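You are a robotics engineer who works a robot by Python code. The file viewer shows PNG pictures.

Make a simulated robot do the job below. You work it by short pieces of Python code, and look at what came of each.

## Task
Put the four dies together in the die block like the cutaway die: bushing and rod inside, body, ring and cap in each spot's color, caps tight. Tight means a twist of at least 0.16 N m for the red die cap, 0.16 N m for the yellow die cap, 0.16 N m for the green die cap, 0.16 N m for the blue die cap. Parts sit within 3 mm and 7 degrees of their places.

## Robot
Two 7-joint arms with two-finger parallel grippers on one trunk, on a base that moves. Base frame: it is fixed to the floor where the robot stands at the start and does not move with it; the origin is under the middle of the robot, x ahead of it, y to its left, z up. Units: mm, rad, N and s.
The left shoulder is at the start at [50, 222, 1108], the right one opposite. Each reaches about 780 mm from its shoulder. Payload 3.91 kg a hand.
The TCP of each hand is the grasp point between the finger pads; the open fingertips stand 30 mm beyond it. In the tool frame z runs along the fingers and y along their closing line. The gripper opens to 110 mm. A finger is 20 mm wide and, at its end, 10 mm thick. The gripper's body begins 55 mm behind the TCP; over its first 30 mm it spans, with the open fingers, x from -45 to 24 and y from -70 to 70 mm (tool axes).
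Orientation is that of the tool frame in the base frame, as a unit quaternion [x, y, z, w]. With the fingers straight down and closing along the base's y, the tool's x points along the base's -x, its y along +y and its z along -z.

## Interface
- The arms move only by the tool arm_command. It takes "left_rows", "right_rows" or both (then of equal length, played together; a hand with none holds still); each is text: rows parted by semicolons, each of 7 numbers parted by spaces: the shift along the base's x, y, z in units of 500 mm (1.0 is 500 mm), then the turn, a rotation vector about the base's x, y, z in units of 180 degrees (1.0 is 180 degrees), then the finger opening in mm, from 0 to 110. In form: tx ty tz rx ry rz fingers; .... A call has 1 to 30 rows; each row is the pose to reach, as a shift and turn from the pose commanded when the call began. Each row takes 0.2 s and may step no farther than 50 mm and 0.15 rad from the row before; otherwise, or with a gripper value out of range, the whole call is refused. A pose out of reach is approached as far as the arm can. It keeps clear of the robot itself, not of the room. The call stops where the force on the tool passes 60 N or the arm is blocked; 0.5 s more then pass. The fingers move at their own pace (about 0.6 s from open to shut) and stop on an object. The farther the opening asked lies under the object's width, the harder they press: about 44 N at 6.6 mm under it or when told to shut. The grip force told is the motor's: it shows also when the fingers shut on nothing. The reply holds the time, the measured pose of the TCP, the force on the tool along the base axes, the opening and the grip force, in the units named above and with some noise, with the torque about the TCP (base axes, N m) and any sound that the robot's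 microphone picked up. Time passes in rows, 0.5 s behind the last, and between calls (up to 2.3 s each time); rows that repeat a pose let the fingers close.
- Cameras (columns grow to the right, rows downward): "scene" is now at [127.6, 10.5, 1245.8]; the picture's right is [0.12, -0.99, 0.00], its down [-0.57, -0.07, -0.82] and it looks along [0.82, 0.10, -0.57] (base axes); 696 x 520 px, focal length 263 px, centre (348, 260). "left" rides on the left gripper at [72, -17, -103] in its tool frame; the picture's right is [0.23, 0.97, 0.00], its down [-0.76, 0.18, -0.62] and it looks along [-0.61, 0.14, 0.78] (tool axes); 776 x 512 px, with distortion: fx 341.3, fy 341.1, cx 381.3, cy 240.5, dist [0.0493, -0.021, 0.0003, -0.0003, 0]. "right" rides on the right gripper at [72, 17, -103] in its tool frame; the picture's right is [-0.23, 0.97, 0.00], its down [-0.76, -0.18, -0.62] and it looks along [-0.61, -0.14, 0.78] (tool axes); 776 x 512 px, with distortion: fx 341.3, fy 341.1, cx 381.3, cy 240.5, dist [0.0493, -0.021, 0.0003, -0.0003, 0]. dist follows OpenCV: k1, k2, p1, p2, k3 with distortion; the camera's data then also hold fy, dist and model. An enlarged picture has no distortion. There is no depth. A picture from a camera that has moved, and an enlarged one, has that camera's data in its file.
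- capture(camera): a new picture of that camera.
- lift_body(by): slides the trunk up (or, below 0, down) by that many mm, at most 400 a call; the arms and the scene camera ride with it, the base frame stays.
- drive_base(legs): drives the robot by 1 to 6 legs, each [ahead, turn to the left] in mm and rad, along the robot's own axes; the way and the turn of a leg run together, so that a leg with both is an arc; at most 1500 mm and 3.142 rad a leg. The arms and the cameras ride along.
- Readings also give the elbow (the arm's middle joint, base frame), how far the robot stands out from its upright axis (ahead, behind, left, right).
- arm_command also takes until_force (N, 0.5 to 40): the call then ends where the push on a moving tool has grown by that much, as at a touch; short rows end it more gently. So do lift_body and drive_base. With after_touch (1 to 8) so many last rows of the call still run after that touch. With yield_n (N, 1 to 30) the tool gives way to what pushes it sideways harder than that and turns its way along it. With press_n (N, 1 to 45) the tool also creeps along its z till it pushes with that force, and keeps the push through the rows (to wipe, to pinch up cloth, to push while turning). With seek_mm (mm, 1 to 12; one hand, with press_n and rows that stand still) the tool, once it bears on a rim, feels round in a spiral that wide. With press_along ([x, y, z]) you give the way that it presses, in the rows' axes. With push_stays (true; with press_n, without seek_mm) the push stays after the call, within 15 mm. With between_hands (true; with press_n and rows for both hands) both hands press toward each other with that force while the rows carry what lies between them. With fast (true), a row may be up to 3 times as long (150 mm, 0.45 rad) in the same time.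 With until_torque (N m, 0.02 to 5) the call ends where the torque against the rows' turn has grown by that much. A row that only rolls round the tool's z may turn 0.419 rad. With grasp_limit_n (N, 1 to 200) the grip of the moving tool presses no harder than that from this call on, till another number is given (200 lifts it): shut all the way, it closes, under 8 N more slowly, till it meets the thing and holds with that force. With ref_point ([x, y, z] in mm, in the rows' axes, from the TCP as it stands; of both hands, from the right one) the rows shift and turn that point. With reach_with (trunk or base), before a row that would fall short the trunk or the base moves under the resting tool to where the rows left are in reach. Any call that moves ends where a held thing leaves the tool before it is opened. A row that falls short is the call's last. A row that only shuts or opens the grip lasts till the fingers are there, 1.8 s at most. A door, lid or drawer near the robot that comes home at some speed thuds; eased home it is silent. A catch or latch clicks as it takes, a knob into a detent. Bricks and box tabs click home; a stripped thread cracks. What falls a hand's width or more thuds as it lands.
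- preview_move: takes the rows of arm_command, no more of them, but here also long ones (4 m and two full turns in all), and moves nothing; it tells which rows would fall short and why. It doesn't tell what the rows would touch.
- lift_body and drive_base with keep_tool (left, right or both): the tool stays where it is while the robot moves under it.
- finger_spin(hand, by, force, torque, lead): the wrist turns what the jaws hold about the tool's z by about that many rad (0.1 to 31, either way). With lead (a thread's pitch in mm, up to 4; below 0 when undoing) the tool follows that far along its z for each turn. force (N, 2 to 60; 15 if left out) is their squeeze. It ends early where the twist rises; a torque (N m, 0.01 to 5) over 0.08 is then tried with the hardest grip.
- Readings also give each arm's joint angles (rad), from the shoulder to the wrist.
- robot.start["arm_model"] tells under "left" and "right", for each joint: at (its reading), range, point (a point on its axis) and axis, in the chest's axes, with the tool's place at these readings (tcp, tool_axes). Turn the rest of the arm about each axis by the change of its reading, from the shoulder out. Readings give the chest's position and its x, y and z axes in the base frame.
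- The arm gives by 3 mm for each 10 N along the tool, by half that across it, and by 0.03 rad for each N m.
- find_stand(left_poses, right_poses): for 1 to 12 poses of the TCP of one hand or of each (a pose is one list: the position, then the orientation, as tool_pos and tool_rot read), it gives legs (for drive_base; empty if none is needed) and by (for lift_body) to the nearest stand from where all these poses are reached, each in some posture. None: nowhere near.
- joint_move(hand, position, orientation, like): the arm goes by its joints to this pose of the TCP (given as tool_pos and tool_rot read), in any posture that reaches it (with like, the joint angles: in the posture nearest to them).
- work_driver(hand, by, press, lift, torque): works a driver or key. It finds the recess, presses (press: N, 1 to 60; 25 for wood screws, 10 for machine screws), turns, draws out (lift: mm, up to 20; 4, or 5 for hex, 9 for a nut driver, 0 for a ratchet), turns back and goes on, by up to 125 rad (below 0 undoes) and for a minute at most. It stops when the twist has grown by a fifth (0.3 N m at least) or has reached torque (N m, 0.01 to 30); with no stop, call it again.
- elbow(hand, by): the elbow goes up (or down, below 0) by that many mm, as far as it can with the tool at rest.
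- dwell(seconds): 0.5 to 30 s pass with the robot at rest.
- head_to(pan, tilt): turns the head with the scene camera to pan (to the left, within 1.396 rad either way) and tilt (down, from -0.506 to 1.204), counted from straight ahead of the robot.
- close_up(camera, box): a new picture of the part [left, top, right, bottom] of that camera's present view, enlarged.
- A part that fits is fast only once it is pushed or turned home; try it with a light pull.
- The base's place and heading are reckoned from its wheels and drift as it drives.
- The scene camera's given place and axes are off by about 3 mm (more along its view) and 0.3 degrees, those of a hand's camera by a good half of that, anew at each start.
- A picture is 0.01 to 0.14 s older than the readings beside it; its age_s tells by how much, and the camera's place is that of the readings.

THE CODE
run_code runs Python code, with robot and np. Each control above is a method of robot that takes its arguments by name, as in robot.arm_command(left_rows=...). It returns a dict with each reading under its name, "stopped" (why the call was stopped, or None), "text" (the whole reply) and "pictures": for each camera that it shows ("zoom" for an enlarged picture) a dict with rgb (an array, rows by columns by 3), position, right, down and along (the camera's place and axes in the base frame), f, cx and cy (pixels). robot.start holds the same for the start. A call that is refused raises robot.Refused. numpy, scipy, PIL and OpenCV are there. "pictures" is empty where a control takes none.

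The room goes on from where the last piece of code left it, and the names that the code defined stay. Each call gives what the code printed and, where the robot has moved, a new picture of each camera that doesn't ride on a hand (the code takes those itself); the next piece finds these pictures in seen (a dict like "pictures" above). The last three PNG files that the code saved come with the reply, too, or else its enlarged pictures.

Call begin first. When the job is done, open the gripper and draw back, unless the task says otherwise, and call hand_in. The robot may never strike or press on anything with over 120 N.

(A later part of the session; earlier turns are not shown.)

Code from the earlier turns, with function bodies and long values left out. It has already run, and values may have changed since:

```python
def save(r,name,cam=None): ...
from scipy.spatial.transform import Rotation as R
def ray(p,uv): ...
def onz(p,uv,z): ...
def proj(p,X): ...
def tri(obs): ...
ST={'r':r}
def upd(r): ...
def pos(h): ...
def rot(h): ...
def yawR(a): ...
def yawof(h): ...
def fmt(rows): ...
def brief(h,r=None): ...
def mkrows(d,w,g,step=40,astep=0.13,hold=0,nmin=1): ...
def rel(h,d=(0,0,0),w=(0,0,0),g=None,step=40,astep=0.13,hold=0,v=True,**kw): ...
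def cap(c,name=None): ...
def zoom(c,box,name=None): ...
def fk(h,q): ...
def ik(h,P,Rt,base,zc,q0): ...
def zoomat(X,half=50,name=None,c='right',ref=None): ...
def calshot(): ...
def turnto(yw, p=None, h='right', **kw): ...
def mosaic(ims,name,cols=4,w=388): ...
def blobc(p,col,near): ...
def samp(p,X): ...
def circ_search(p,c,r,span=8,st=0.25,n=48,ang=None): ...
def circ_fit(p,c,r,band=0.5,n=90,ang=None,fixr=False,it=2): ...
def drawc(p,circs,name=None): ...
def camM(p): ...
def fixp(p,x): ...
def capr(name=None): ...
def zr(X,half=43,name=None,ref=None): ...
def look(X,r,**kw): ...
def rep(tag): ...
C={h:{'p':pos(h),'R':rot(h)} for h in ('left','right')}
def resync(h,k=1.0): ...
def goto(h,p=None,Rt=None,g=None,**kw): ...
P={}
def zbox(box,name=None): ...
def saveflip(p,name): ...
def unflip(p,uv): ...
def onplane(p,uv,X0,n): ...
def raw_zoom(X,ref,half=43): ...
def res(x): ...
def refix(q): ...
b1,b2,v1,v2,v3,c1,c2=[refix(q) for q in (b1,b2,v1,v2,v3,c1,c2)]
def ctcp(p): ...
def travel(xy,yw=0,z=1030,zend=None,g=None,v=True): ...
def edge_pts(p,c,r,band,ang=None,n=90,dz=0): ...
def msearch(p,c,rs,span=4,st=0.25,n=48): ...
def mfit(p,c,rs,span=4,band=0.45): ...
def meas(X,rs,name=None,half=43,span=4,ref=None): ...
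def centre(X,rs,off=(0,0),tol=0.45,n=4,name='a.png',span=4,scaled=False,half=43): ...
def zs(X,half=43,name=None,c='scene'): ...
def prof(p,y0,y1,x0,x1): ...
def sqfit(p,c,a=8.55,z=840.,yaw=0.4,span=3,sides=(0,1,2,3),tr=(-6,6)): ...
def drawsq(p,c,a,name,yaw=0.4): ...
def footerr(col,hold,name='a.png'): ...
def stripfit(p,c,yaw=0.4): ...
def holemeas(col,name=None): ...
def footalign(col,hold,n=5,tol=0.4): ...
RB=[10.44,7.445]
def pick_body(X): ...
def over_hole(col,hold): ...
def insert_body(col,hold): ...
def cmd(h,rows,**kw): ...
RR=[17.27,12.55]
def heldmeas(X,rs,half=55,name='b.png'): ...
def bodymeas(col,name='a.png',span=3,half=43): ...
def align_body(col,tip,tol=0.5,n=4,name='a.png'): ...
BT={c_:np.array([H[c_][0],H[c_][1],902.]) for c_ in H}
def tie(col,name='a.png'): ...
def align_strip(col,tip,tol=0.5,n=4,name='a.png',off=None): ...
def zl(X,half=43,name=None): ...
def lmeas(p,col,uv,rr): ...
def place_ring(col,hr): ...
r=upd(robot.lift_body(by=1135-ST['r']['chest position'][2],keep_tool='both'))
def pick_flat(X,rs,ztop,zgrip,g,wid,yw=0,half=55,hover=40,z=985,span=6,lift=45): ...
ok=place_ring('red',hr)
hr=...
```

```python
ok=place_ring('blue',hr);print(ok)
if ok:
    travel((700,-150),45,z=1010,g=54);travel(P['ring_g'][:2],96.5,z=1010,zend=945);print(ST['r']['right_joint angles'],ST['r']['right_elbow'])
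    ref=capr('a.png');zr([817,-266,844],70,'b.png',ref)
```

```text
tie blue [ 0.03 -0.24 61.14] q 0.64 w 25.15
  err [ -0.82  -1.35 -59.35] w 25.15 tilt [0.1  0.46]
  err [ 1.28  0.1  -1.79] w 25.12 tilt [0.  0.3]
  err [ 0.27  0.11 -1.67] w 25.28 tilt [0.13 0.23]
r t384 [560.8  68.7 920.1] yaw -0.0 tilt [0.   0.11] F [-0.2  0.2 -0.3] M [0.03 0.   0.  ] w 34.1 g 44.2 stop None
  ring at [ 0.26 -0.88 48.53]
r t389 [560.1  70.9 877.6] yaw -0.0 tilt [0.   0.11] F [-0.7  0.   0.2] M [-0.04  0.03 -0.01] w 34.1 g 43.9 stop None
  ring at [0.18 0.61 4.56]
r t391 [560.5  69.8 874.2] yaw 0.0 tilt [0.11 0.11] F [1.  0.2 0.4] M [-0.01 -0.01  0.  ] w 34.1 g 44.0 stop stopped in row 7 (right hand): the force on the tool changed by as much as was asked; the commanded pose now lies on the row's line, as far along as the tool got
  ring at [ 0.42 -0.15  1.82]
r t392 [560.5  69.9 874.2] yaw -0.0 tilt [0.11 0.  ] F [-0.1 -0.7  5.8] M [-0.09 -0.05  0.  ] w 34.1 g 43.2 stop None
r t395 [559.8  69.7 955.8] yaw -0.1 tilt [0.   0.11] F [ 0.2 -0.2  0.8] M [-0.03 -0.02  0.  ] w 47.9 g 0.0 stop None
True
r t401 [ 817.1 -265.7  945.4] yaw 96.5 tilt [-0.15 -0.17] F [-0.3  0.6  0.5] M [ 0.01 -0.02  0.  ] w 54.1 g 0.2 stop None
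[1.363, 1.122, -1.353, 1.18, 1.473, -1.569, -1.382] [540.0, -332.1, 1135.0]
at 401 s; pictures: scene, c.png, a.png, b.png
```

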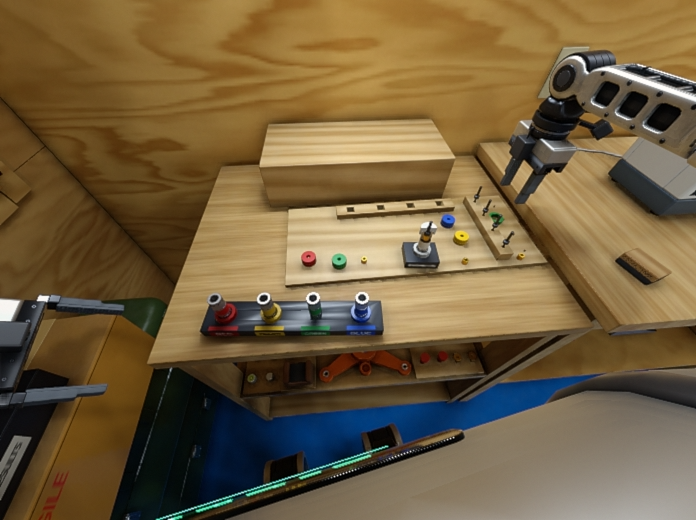

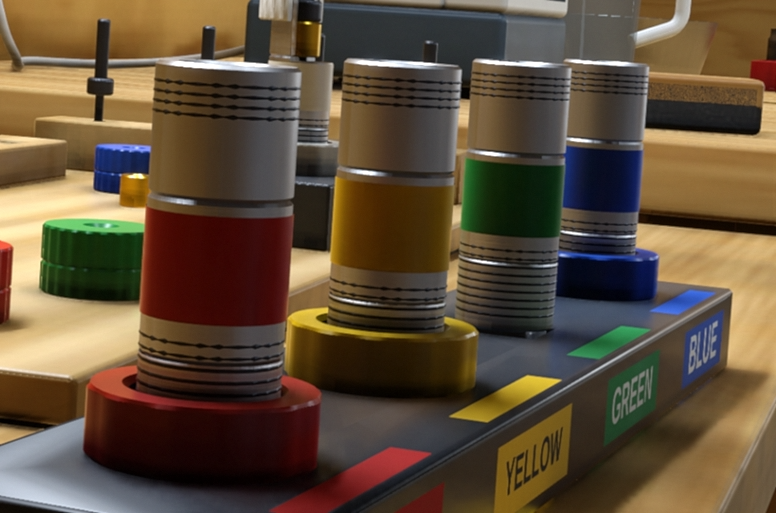

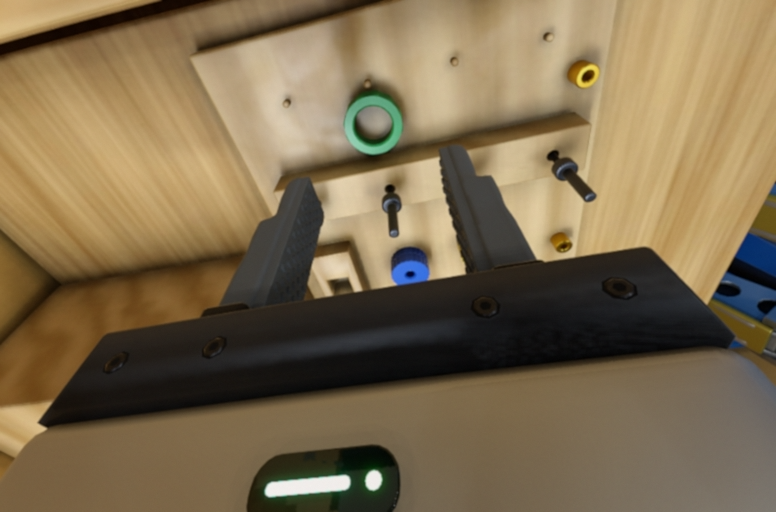

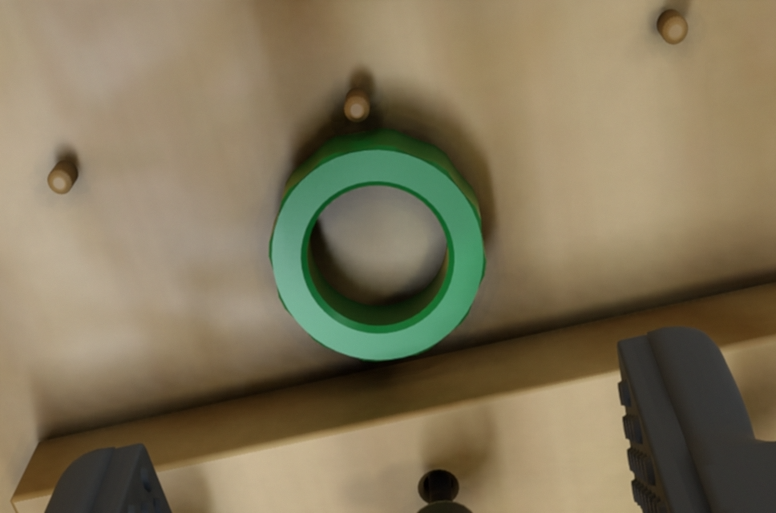

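```python
hr=pick_flat([817.2,-266],RR,844.,9.0,52,34.3,yw=96.5,z=945,lift=80)
travel((720,-120),45,z=1015);travel(BT['green'],0,z=1015)
ok=place_ring('green',hr);print(ok)
```

```text
c [ 819.72 -264.71  844.  ] k 1.0077 q 1.01 err [2.76 1.15] dz -70.2 tilt [-0.2  0.1]
  c [ 819.78 -264.89  844.  ] k 1.0019 q 1.01 err [-0.65  0.39] dz -69.5 tilt [-0.29  0.1 ]
  c [ 819.77 -264.87  844.  ] k 0.9982 q 1.00 err [-0.17 -0.27] dz -36.4 tilt [-0.2   0.08]
r t406 [ 820.1 -265.9  865.2] yaw 96.5 tilt [-0.17  0.15] F [0.6 0.  0.1] M [ 0.03 -0.01 -0.01] w 52.2 g 0.0 stop None
before grip [ -0.23  -0.21 -21.23] q 1.00
r t408 [ 820.  -265.6  865.1] yaw 96.5 tilt [0.15 0.17] F [ 0.1 -0.2  0.8] M [-0.01  0.03  0.02] w 34.5 g 43.7 stop None
r t409 [ 819.1 -265.2  960.4] yaw 96.5 tilt [0.15 0.17] F [ 0.2 -0.1  0.1] M [ 0.03 -0.02  0.03] w 34.5 g 44.1 stop None
hold [ 0.28  0.1  20.87] q 0.88
  tie green [-0.1  -0.07 61.36] q 0.62 w 25.16
  err [ -0.08  -0.38 -58.33] w 25.16 tilt [-0.06  0.07]
  err [-0.13 -0.46 -2.12] w 25.06 tilt [-0.03  0.06]
r t419 [558.7 151.4 921.5] yaw -0.0 tilt [-0.11  0.  ] F [-0.2 -0.6  0.2] M [ 0.02  0.04 -0.03] w 34.5 g 44.2 stop None
  ring at [ 0.15  0.48 48.57]
r t424 [559.5 149.7 877.8] yaw -0.0 tilt [-0.11  0.  ] F [-0.3 -0.5  0.6] M [0.   0.01 0.  ] w 34.5 g 44.2 stop None
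  ring at [-0.07 -0.1   3.98]
r t426 [559.4 148.7 874.6] yaw -0.0 tilt [-0.11  0.  ] F [-0.6 -0.1  0.6] M [-0.01 -0.01 -0.02] w 34.5 g 44.3 stop stopped in row 7 (right hand): the force on the tool changed by as much as was asked; the commanded pose now lies on the row's line, as far along as the tool got
  ring at [-0.04 -0.24  1.99]
r t427 [559.4 148.7 874.6] yaw -0.1 tilt [0.11 0.11] F [-0.6 -1.3  5.5] M [ 0.03 -0.02  0.  ] w 34.5 g 44.4 stop None
r t430 [557.3 150.  958.5] yaw -0.0 tilt [-0.11  0.  ] F [ 0.   0.7 -0.6] M [ 0.   -0.01 -0.02] w 48.3 g 0.1 stop None
True
at 431 s; pictures: scene, b.png, a.png, c.png
```

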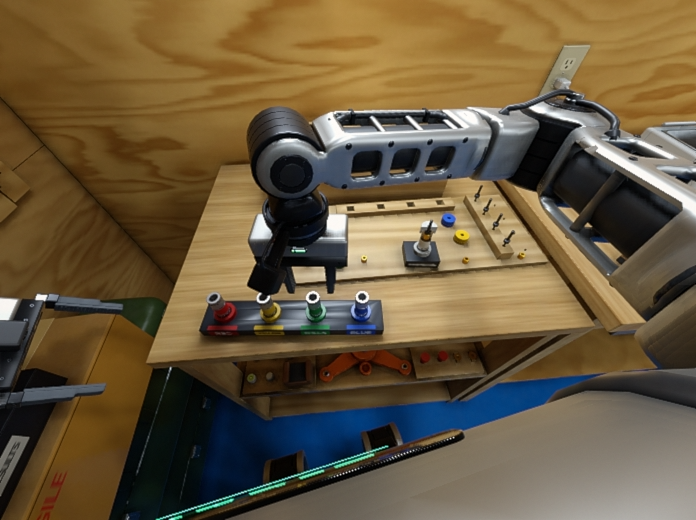

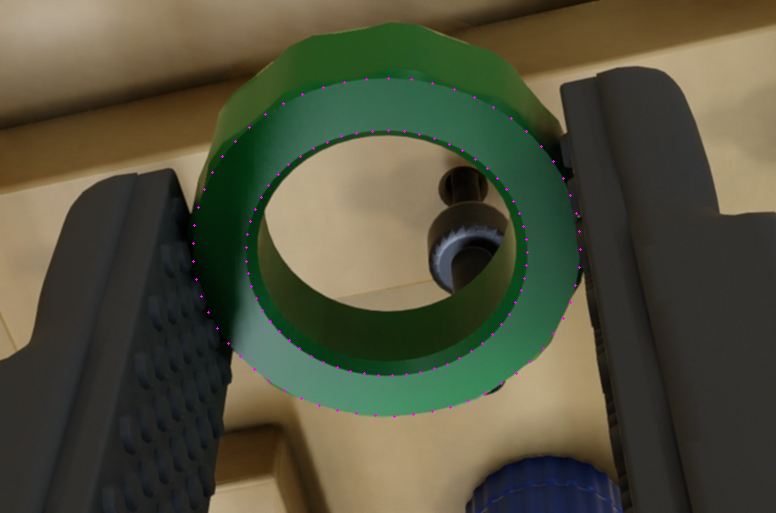

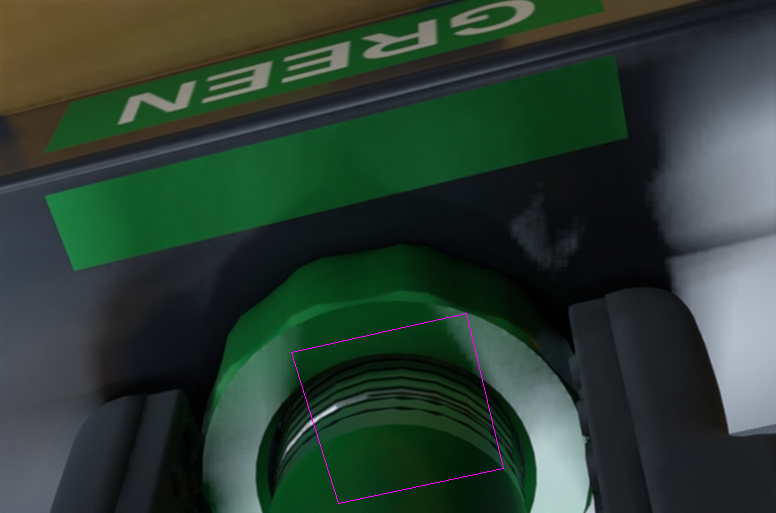

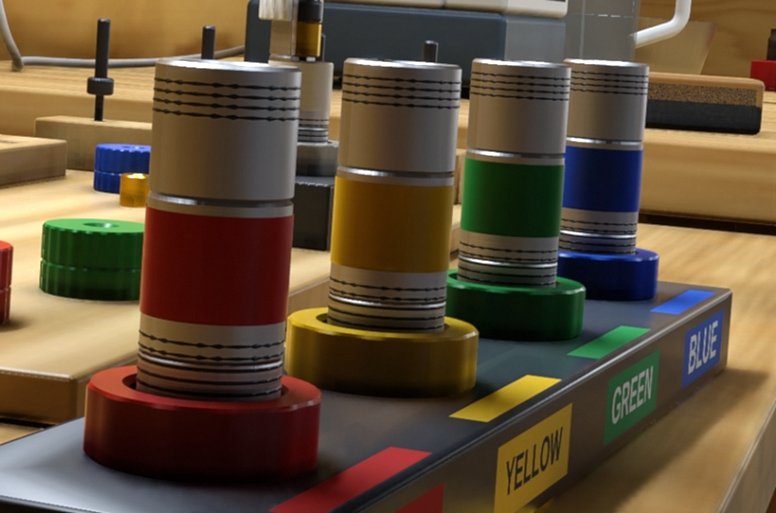

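```python
travel((687.9,59.5),0,z=985,zend=900,g=32)
ref=capr('a.png');pb_=zr([687.9,59.5,845],43,'b.png',ref)
c,_=circ_search(pb_,[687.9,59.5,845],5.59,span=3)
for r0 in (5.59,3.3,2.5): print(circ_fit(pb_,c,r0,band=0.45))
```

```text
r t434 [688.6  59.5 900.2] yaw -0.0 tilt [-0.11  0.11] F [ 0.4 -1.2 -0.7] M [0.04 0.03 0.01] w 32.6 g 0.1 stop None
(array([687.66,  59.17, 845.  ]), np.float64(5.603191675538242), 1.0)
(array([687.67,  59.17, 845.  ]), np.float64(3.4347260901203054), 1.0)
(array([687.41,  59.25, 845.  ]), np.float64(2.728530688349815), 0.6111111111111112)
at 434 s; pictures: scene, a.png, b.png
```

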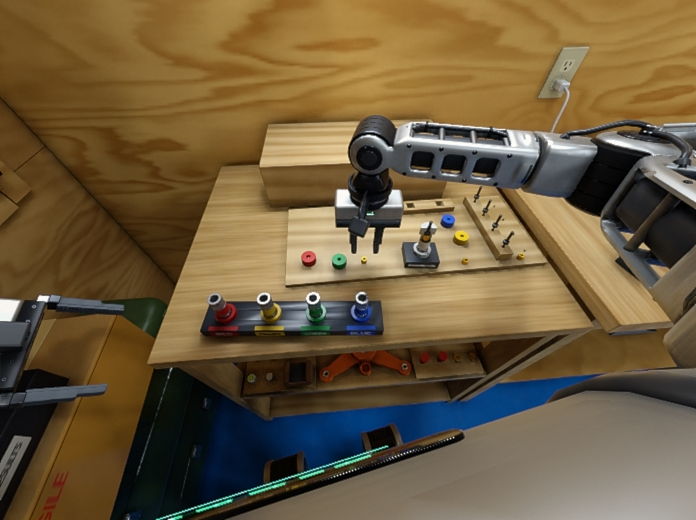

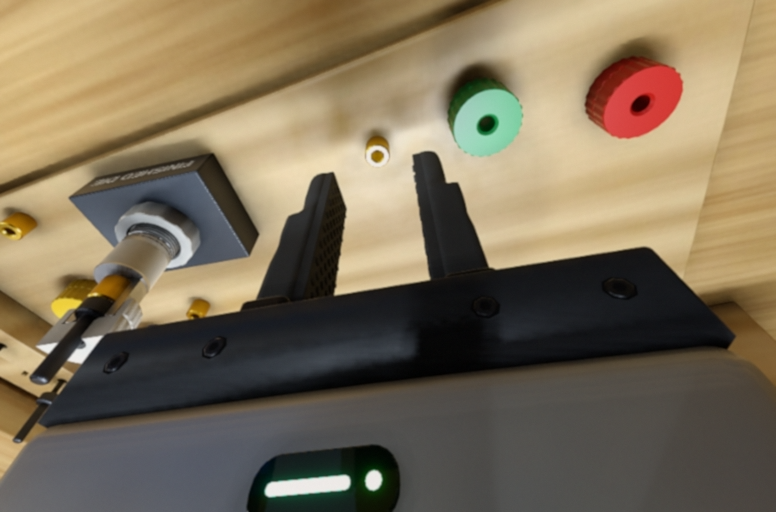

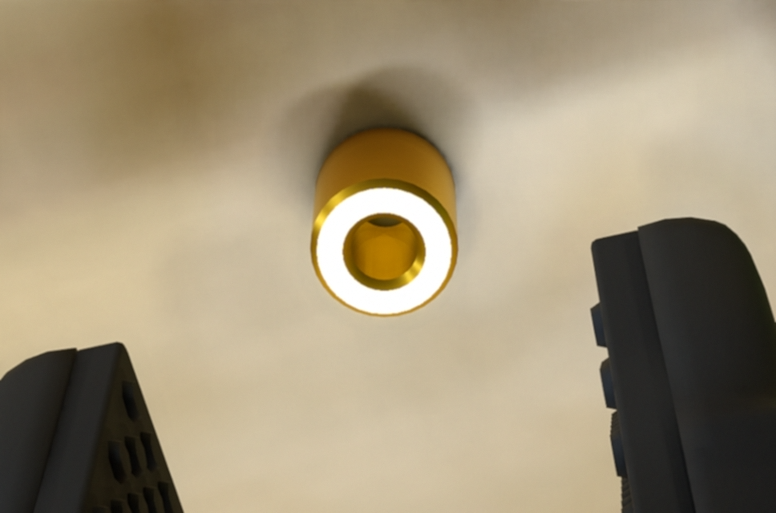

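```python
RU=[5.59,3.43]
hb=pick_flat([687.7,59.2],RU,845.,6.0,30,11.5,half=43,hover=25,z=900,span=3)
travel(BT['red'],0,z=985,zend=975,v=False)
tie('red');tip=hb+[0,0,12]
e=align_strip('red',tip,n=1)
rel('right',(e[0],e[1],e[2]+3),hold=2,step=20,v=False)
e=align_strip('red',tip,tol=0.4)
zr(BT['red'],43,'a.png');zl(BT['red']+[0,0,5],43,'c.png');
```

```text
c [687.75  59.18 845.  ] k 1.0026 q 1.01 err [-0.2 -0.1] dz -55.2 tilt [-0.02  0.04]
  c [688.47  59.32 845.  ] k 0.9930 q 1.01 err [-0.03 -0.21] dz -35.9 tilt [-0.05  0.13]
r t437 [688.2  60.2 870.7] yaw -0.0 tilt [-0.11  0.  ] F [ 0.8 -0.5  0.3] M [-0.01 -0.03  0.01] w 30.1 g 0.0 stop None
before grip [ -0.16  -0.04 -24.55] q 1.01
r t439 [688.2  60.2 870.7] yaw -0.0 tilt [-0.11  0.  ] F [ 0.5  0.1 -0.1] M [0.05 0.02 0.03] w 10.3 g 44.1 stop None
r t441 [687.9  58.9 930.1] yaw -0.1 tilt [-0.11  0.  ] F [-0.1  0.   1.3] M [ 0.01  0.01 -0.01] w 10.3 g 43.9 stop None
hold [ 0.18  0.03 24.35] q 0.78
  tie red [ 0.07  0.14 60.9 ] q 0.70 w 25.19
  err [ -0.93   0.05 -37.16] w 25.19 tilt [-0.09  0.03]
  err [ 0.47  0.24 -2.47] w 25.22 tilt [-0.11  0.11]
  err [-0.47  0.19 -2.83] w 25.07 tilt [-0.09  0.06]
  err [ 0.28  0.3  -2.82] w 25.28 tilt [-0.02  0.06]
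at 446 s; pictures: scene, b.png, a.png, c.png
```

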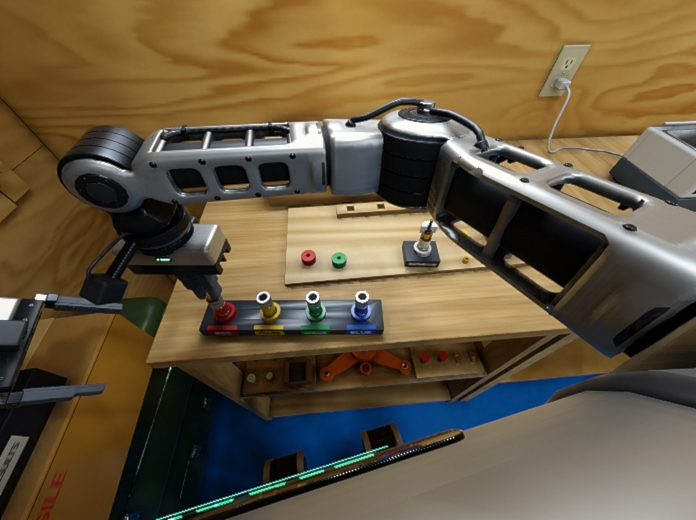

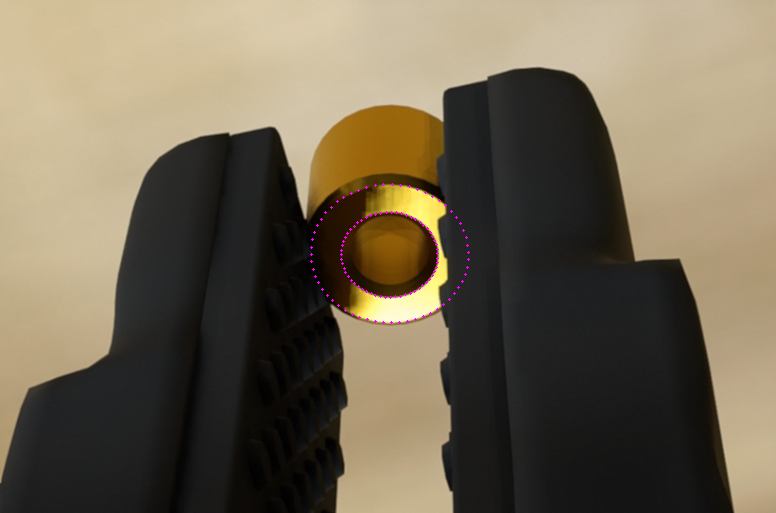

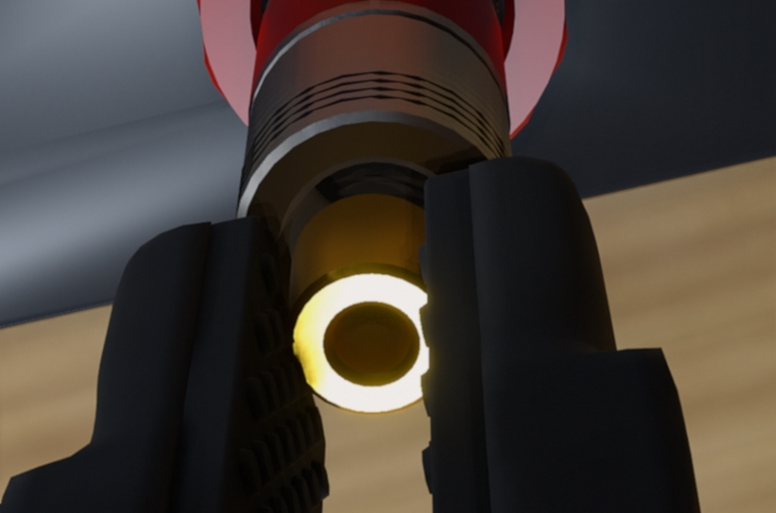

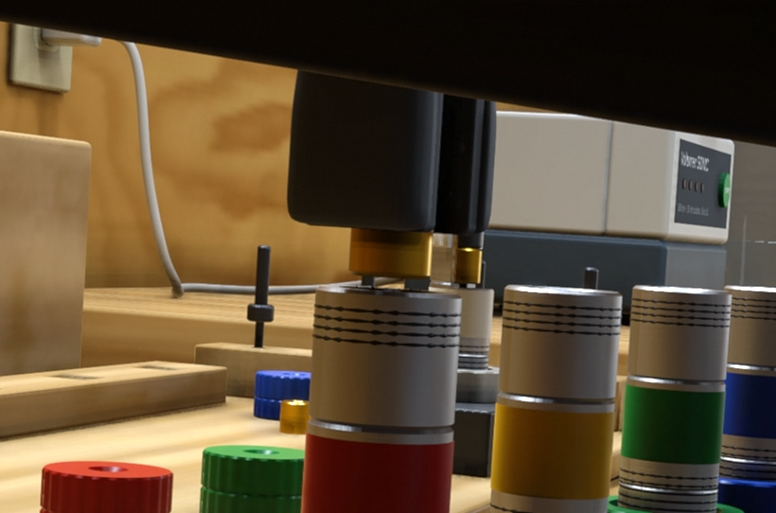

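```python
def drop_bush(col,tip,e):
    for i in range(3):
        r=rel('right',(0,0,e[2]-7.5),step=1,until_force=4)
        e=align_strip(col,tip,n=1)
        if e[2]>4: break
        rel('right',(0,0,e[2]+2.5),hold=1,v=False);e=align_strip(col,tip,tol=0.35)
    else: return False
    rel('right',g=22,v=False);rel('right',g=22,hold=1,v=False)
    rel('right',(0,0,20),step=7,v=False);rel('right',(-40,0,40),g=40,hold=2)
    zr(BT[col]-[0,0,5],43,'c.png')
    return True
print(drop_bush('red',tip,e))
```

```text
r t449 [559.1 310.1 931.3] yaw -0.0 tilt [0. 0.] F [ 0.3 -0.3  2. ] M [-0.05  0.   -0.05] w 10.3 g 44.2 stop None
  err [-0.25 -0.23  6.23] w 25.19 tilt [-0.09  0.05]
r t452 [516.8 310.2 991.4] yaw -0.1 tilt [0.46 0.11] F [ 0.7 -0.4  0. ] M [ 0.02  0.01 -0.03] w 40.6 g 0.1 stop None
True
at 452 s; pictures: scene, a.png, c.png
```

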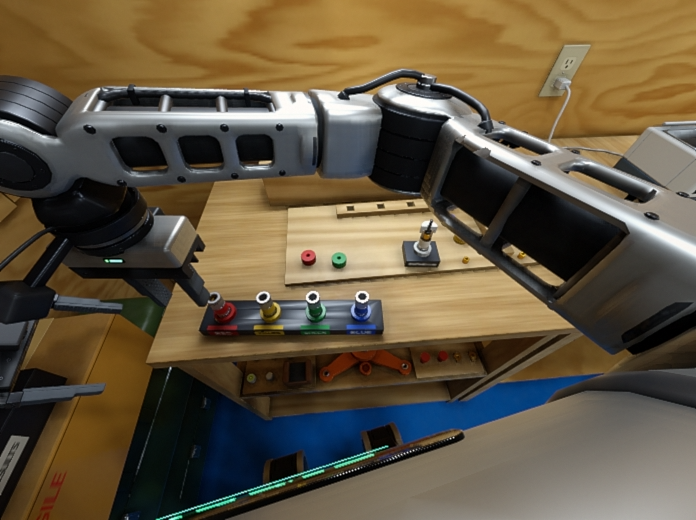

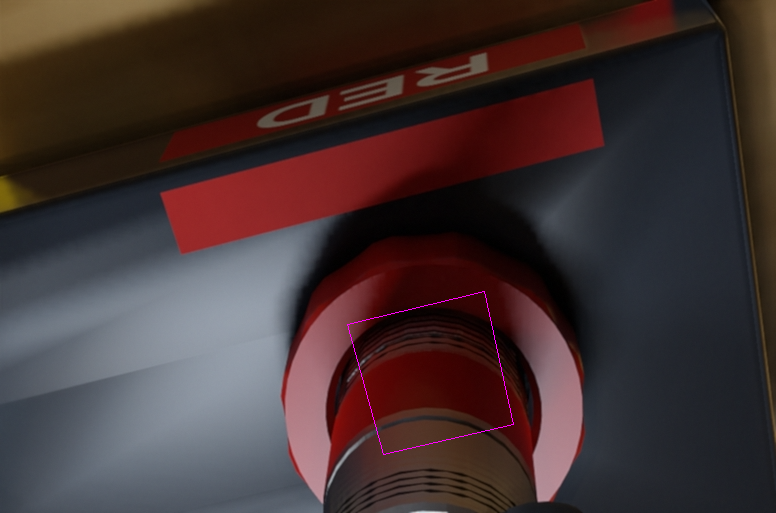

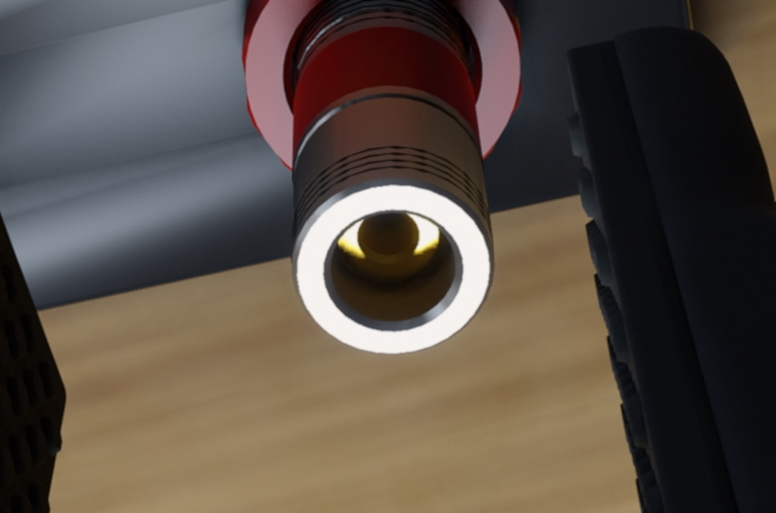

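```python
P['bu2']=onz(v3,(551,77),845);P['bu3']=onz(c2,(245,128),845);P['bu4']=onz(v3,(271,18),845);print(P['bu2'],P['bu3'],P['bu4'])
def bush_depth(col,name='c.png'):
    X=BT[col];goto('right',(X[0]+42,X[1],985),yawR(0),g=40,hold=2,v=False)
    ref=capr();m=meas(X,RB,None,span=3,ref=ref);top=ctcp(m['p'])+m['ds']
    m2=meas(top-[0,0,8],RU,name,span=2,ref=ref);d=ctcp(m2['p'])+m2['ds']-top;print('  bushing rel top',d,'q %.2f %.2f'%(m['q'],m2['q']))
    return d
bush_depth('red','c.png')
def place_bush(col,hb):
    travel(BT[col],0,z=1005,zend=975,v=False)
    tie(col);tip=hb+[0,0,12]
    e=align_strip(col,tip,n=1)
    rel('right',(e[0],e[1],e[2]+3),hold=2,step=20,v=False)
    e=align_strip(col,tip,tol=0.45)
    for i in range(3):
        r=rel('right',(0,0,e[2]-7.0),step=1,until_force=4)
        e=align_strip(col,tip,n=1)
        if e[2]>4: break
        rel('right',(0,0,e[2]+2.5),hold=1,v=False);e=align_strip(col,tip,tol=0.35)
    else: return False
    rel('right',g=22,v=False);rel('right',g=22,hold=1,v=False)
    rel('right',(0,0,20),step=7,v=False)
    bush_depth(col)
    return True
travel((700,100),75,z=1010)
hb=pick_flat(P['bu2'][:2],RU,845.,6.0,30,11,yw=150,half=43,hover=40,z=1010,span=6,lift=120)
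```

```text
[776.83 -97.45 845.  ] [ 685.32 -155.27  845.  ] [ 699.53 -277.81  845.  ]
  bushing rel top [-0.12 -0.22 -6.34] q 0.51 0.96
  c [777.5  -96.49 845.  ] k 1.0014 q 0.85 err [1.99 2.98] dz -69.2 tilt [-0.2   0.17]
  c [777.29 -96.06 845.  ] k 1.0055 q 0.86 err [-0.15  0.  ] dz -69.2 tilt [-0.27  0.3 ]
  c [778.12 -95.17 845.  ] k 1.0014 q 0.84 err [-0.67 -0.88] dz -36.6 tilt [-0.13  0.2 ]
  c [778.04 -95.86 845.  ] k 0.9941 q 0.87 err [0.21 0.21] dz -36.7 tilt [-0.18  0.26]
r t465 [777.5 -95.5 869.4] yaw 150.0 tilt [-0.3  0.2] F [-0.2 -0.1  0.5] M [ 0.   -0.04 -0.03] w 30.6 g 0.0 stop None
before grip [  0.01   0.13 -24.32] q 0.84
r t466 [777.5 -95.4 869.4] yaw 150.0 tilt [-0.3  0.2] F [ 0.3  0.3 -0.2] M [-0.01 -0.01 -0.01] w 11.1 g 44.1 stop None
r t468 [ 778.8  -96.  1004.5] yaw 150.0 tilt [-0.33  0.09] F [ 0.  -0.5  0. ] M [-0.01  0.01 -0.01] w 11.1 g 44.1 stop None
hold [ 0.39  0.06 23.67] q 0.55
at 468 s; pictures: scene, c.png, a.png, b.png
```

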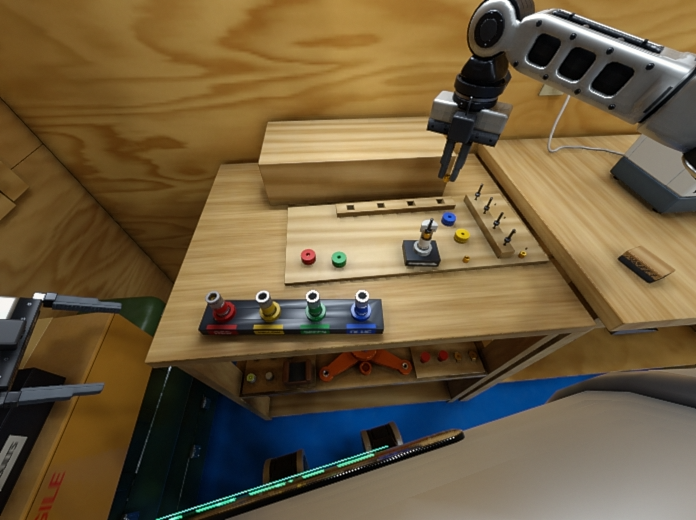

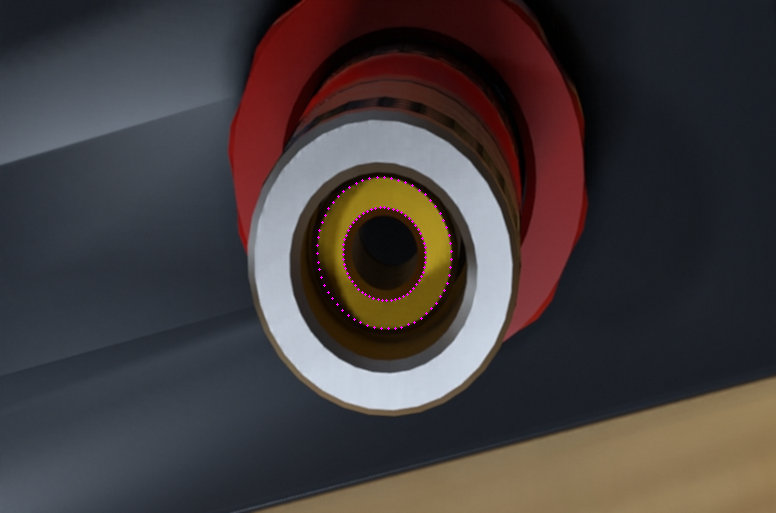

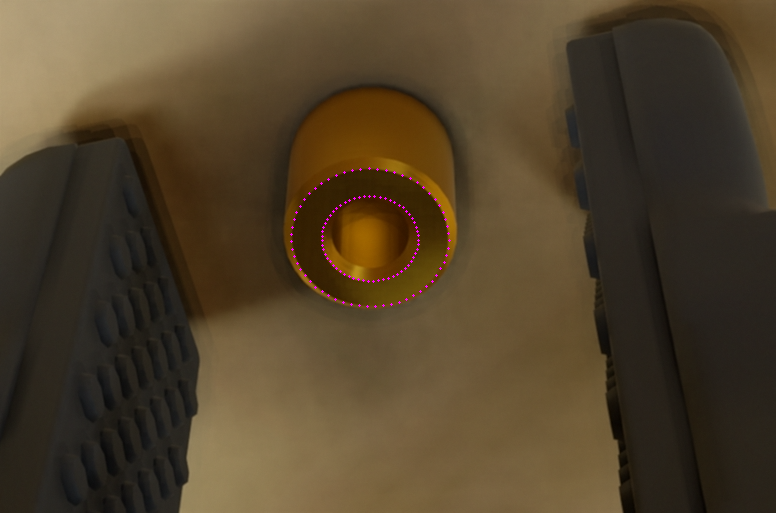

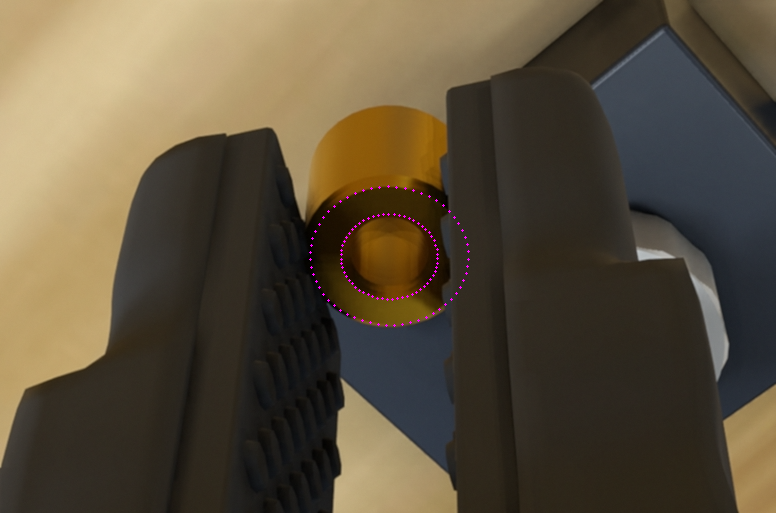

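```python
travel((700,60),60,z=1005)
ok=place_bush('yellow',hb);print(ok)
if ok:
    travel((640,-20),45,z=1010)
    hb=pick_flat(P['bu3'][:2],RU,845.,6.0,30,11,yw=92,half=43,hover=40,z=1010,span=7,lift=120)
```

```text
tie yellow [ 0.09 -0.04 61.36] q 0.71 w 25.19
  err [  2.11   0.36 -36.69] w 25.18 tilt [-0.3  -0.04]
  err [-0.91  0.16 -3.81] w 25.15 tilt [-0.3  -0.05]
  err [ 0.   -0.6  -3.86] w 25.13 tilt [-0.34  0.03]
  err [ 0.09  0.24 -3.67] w 25.19 tilt [-0.37 -0.04]
r t479 [559.8 229.6 932.9] yaw -0.0 tilt [-0.34  0.11] F [0.1 0.4 1. ] M [-0.01  0.01  0.02] w 11.1 g 44.2 stop stopped in row 11 (right hand): the force on the tool changed by as much as was asked; the commanded pose now lies on the row's line, as far along as the tool got
  err [-0.08  0.03  5.76] w 25.12 tilt [-0.37 -0.05]
  bushing rel top [ 0.16 -0.02 -6.37] q 0.52 0.97
True
  c [ 685.05 -156.07  845.  ] k 0.9942 q 1.00 err [ 0.97 -1.04] dz -69.1 tilt [0.15 0.08]
  c [ 686.37 -156.56  845.  ] k 0.9903 q 1.00 err [-0.14  0.17] dz -69.3 tilt [0.22 0.13]
  c [ 687.36 -155.9   845.  ] k 0.9964 q 1.01 err [-0.57 -0.05] dz -36.4 tilt [0.3  0.14]
r t491 [ 685.9 -156.2  868.7] yaw 92.1 tilt [0.16 0.17] F [ 0.  -0.2  0.1] M [-0.02 -0.02  0.04] w 30.1 g 0.1 stop None
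before grip [ -0.04   0.27 -24.46] q 1.00
r t492 [ 686.  -156.1  868.6] yaw 92.1 tilt [0.16 0.17] F [1.  0.  0.7] M [ 0.01  0.03 -0.01] w 10.9 g 44.2 stop None
r t494 [ 686.2 -155.  1005.5] yaw 92.1 tilt [0.08 0.08] F [ 0.1 -0.6 -0.2] M [ 0.    0.01 -0.06] w 10.9 g 44.2 stop None
hold [-0.16  0.01 24.15] q 0.69
at 494 s; pictures: scene, c.png, a.png, b.png
```

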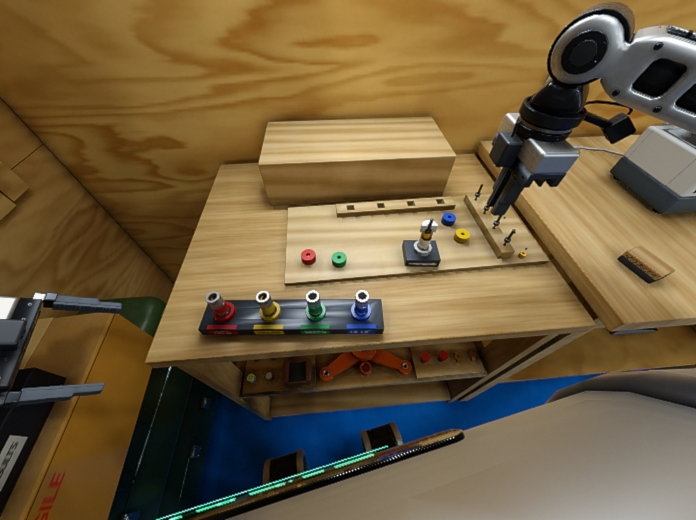

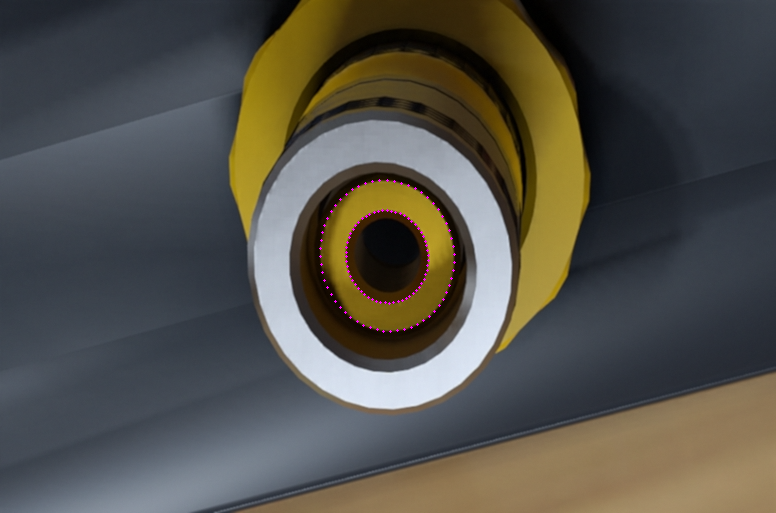

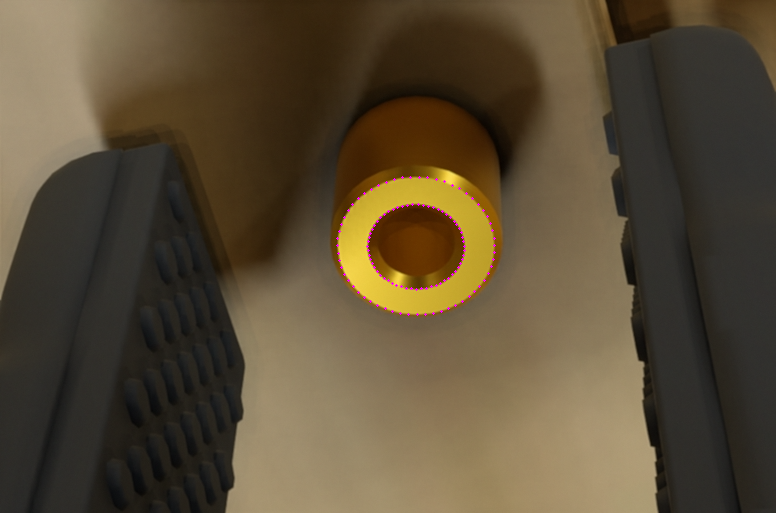

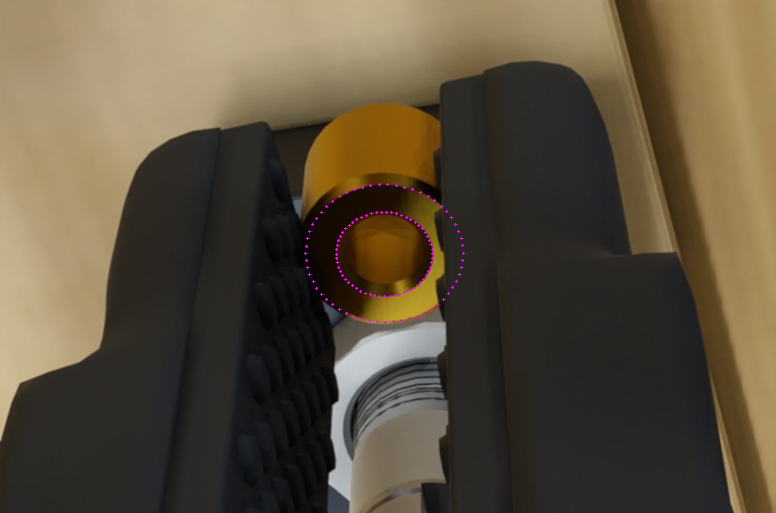

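```python
ok=place_bush('green',hb);print(ok)
if ok:
    travel((640,-80),45,z=1010)
    hb=pick_flat(P['bu4'][:2]+[1,1],RU,845.,6.0,28,11,yw=96.5,half=43,hover=40,z=1010,span=7,lift=120)
```

```text
tie green [-0.1  -0.04 61.28] q 0.70 w 25.15
  err [ -0.18  -0.31 -37.25] w 25.15 tilt [-0.09 -0.08]
  err [-0.26 -0.47 -2.8 ] w 25.12 tilt [-0.22  0.1 ]
  err [ 0.78  0.63 -2.74] w 25.16 tilt [-0.21  0.12]
  err [-0.18 -0.61 -2.66] w 25.07 tilt [-0.17 -0.01]
  err [-0.27  0.47 -2.53] w 25.13 tilt [-0.2   0.03]
r t504 [558.  149.7 932.1] yaw 0.0 tilt [-0.11 -0.11] F [0.3 0.3 1. ] M [-0.03 -0.04  0.04] w 10.9 g 43.9 stop None
  err [0.09 0.54 6.14] w 25.09 tilt [-0.19  0.05]
  bushing rel top [ 0.17 -0.3  -6.11] q 0.51 0.83
True
  c [ 700.24 -278.66  845.  ] k 0.9943 q 1.00 err [ 1.26 -1.61] dz -70.0 tilt [-0.26 -0.24]
  c [ 699.24 -279.13  845.  ] k 0.9993 q 1.00 err [-0.83 -0.44] dz -70.3 tilt [-0.23 -0.19]
  c [ 701.04 -277.85  845.  ] k 1.0002 q 1.01 err [-0.29  0.83] dz -36.0 tilt [-0.12 -0.21]
  c [ 699.79 -279.22  845.  ] k 1.0017 q 1.01 err [-0.2  -0.12] dz -35.9 tilt [-0.16 -0.18]
r t517 [ 700.3 -277.5  867.1] yaw 96.3 tilt [-0.23 -0.26] F [ 0.3  0.6 -0.3] M [0.   0.01 0.  ] w 27.5 g 0.0 stop None
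before grip [ -0.64   0.02 -23.44] q 1.01
r t518 [ 700.  -277.5  867.2] yaw 96.3 tilt [-0.23 -0.26] F [-0.2 -0.8  0.2] M [-0.04  0.01  0.  ] w 11.0 g 43.6 stop None
r t520 [ 700.3 -277.5 1004.7] yaw 96.3 tilt [-0.31 -0.34] F [0.3 0.  0.6] M [ 0.01  0.04 -0.01] w 11.0 g 44.2 stop None
hold [ 0.25  0.11 22.39] q 0.66
at 520 s; pictures: scene, c.png, a.png, b.png
```

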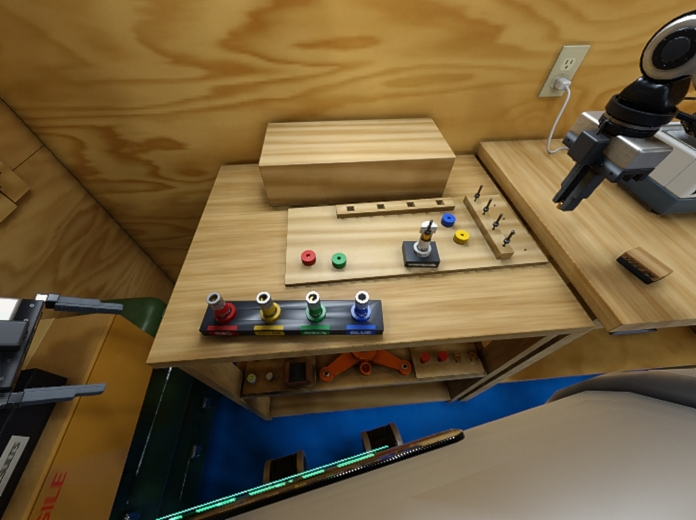

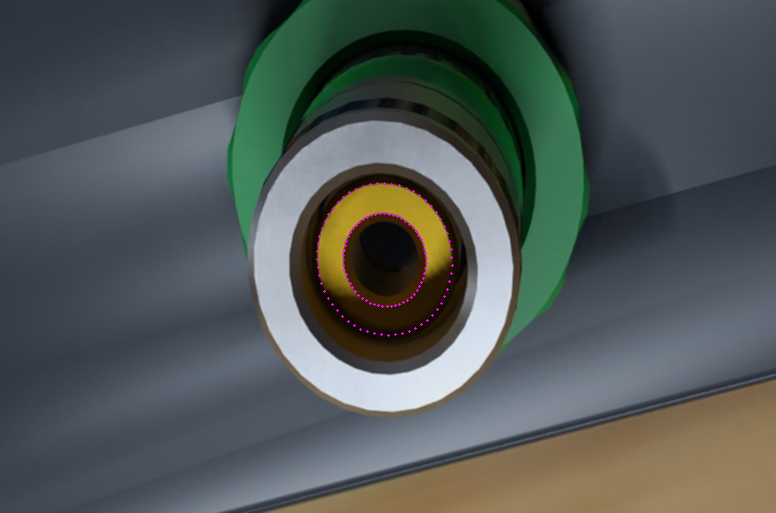

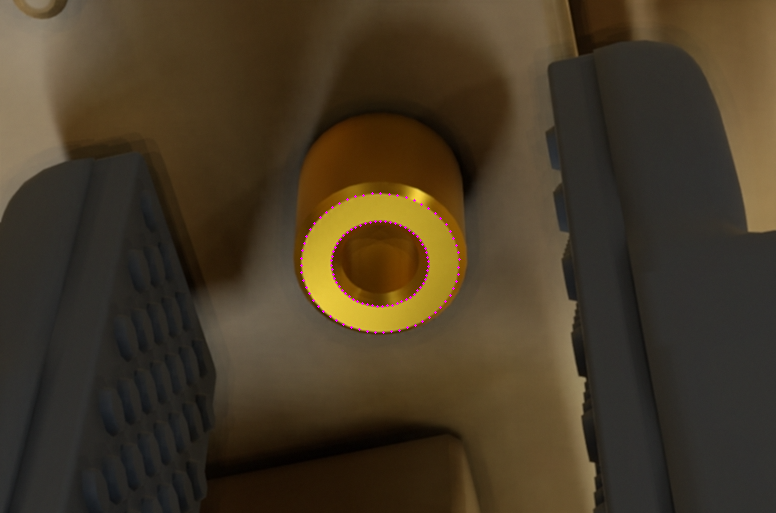

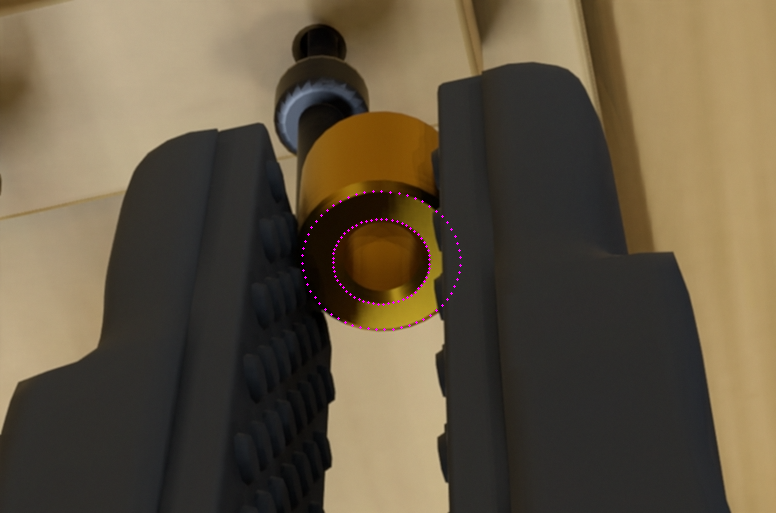

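```python
def place_bush(col,hb):
    travel(BT[col],0,z=1005,zend=975,v=False)
    tie(col);tip=hb+[0,0,12];pro=tip[2]-30
    e=align_strip(col,tip,n=1)
    rel('right',(e[0],e[1],e[2]+3),hold=2,step=20,v=False)
    e=align_strip(col,tip,tol=0.45)
    for i in range(3):
        r=rel('right',(0,0,e[2]-pro-1.2),step=1,until_force=4)
        e=align_strip(col,tip,n=1)
        if e[2]>pro-1.2: break
        rel('right',(0,0,e[2]+2.5),hold=1,v=False);e=align_strip(col,tip,tol=0.35)
    else: return False
    rel('right',g=22,v=False);rel('right',g=22,hold=1,v=False)
    rel('right',(0,0,20),step=7,v=False)
    bush_depth(col)
    return True
travel((630,-100),45,z=1005)
ok=place_bush('blue',hb);print(ok)
RO3=R.from_euler('z',20,degrees=True)*R.from_euler('x',-58,degrees=True)*yawR(262)
goto('left',(480,475,918),RO3,hold=2,step=25);print(ST['r']['left_joint angles'],ST['r']['left_elbow'],cap('left')['position'])
zl([558,230,900],50,'b.png')
if ok:
    P['rod4']=np.array([714.3,-237.7,900.])
    travel((640,-80),0,z=1010);travel(P['rod4'],6.5,z=1010,zend=950,g=24)
    ref=capr();prd=zr(P['rod4']-[0,0,15],43,'a.png',ref)
```

```text
tie blue [ 0.15  0.08 60.9 ] q 0.68 w 25.15
  err [  0.01  -0.78 -38.68] w 25.15 tilt [ 0.14 -0.05]
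  err [ 0.04  0.1  -3.4 ] w 25.06 tilt [0.05 0.05]
r t528 [559.8  70.2 933.2] yaw 0.2 tilt [0.23 0.  ] F [0.7 0.  0.2] M [-0.01  0.    0.01] w 11.0 g 43.9 stop stopped in row 9 (right hand): the force on the tool changed by as much as was asked; the commanded pose now lies on the row's line, as far along as the tool got
  err [ 0.44 -0.05  4.22] w 25.15 tilt [0.07 0.08]
  bushing rel top [ 0.14  0.23 -5.88] q 0.51 0.84
True
l t532 [479.3 473.9 919.6] yaw -74.1 tilt [ 16.68 -45.56] F [0.  0.2 0.8] M [ 0.04  0.   -0.02] w 110.0 g 0.0 stop None
[1.524, 1.557, -2.007, 1.792, -0.517, 1.035, 1.176] [166.6, 606.3, 1153.9] [428.2 591.4 910.4]
r t536 [ 715.8 -235.8  950. ] yaw 6.4 tilt [ 0.24 -0.1 ] F [ 0.3  0.1 -0.9] M [ 0.   -0.01  0.01] w 24.2 g 0.2 stop None
at 536 s; pictures: scene, c.png, b.png, a.png
```

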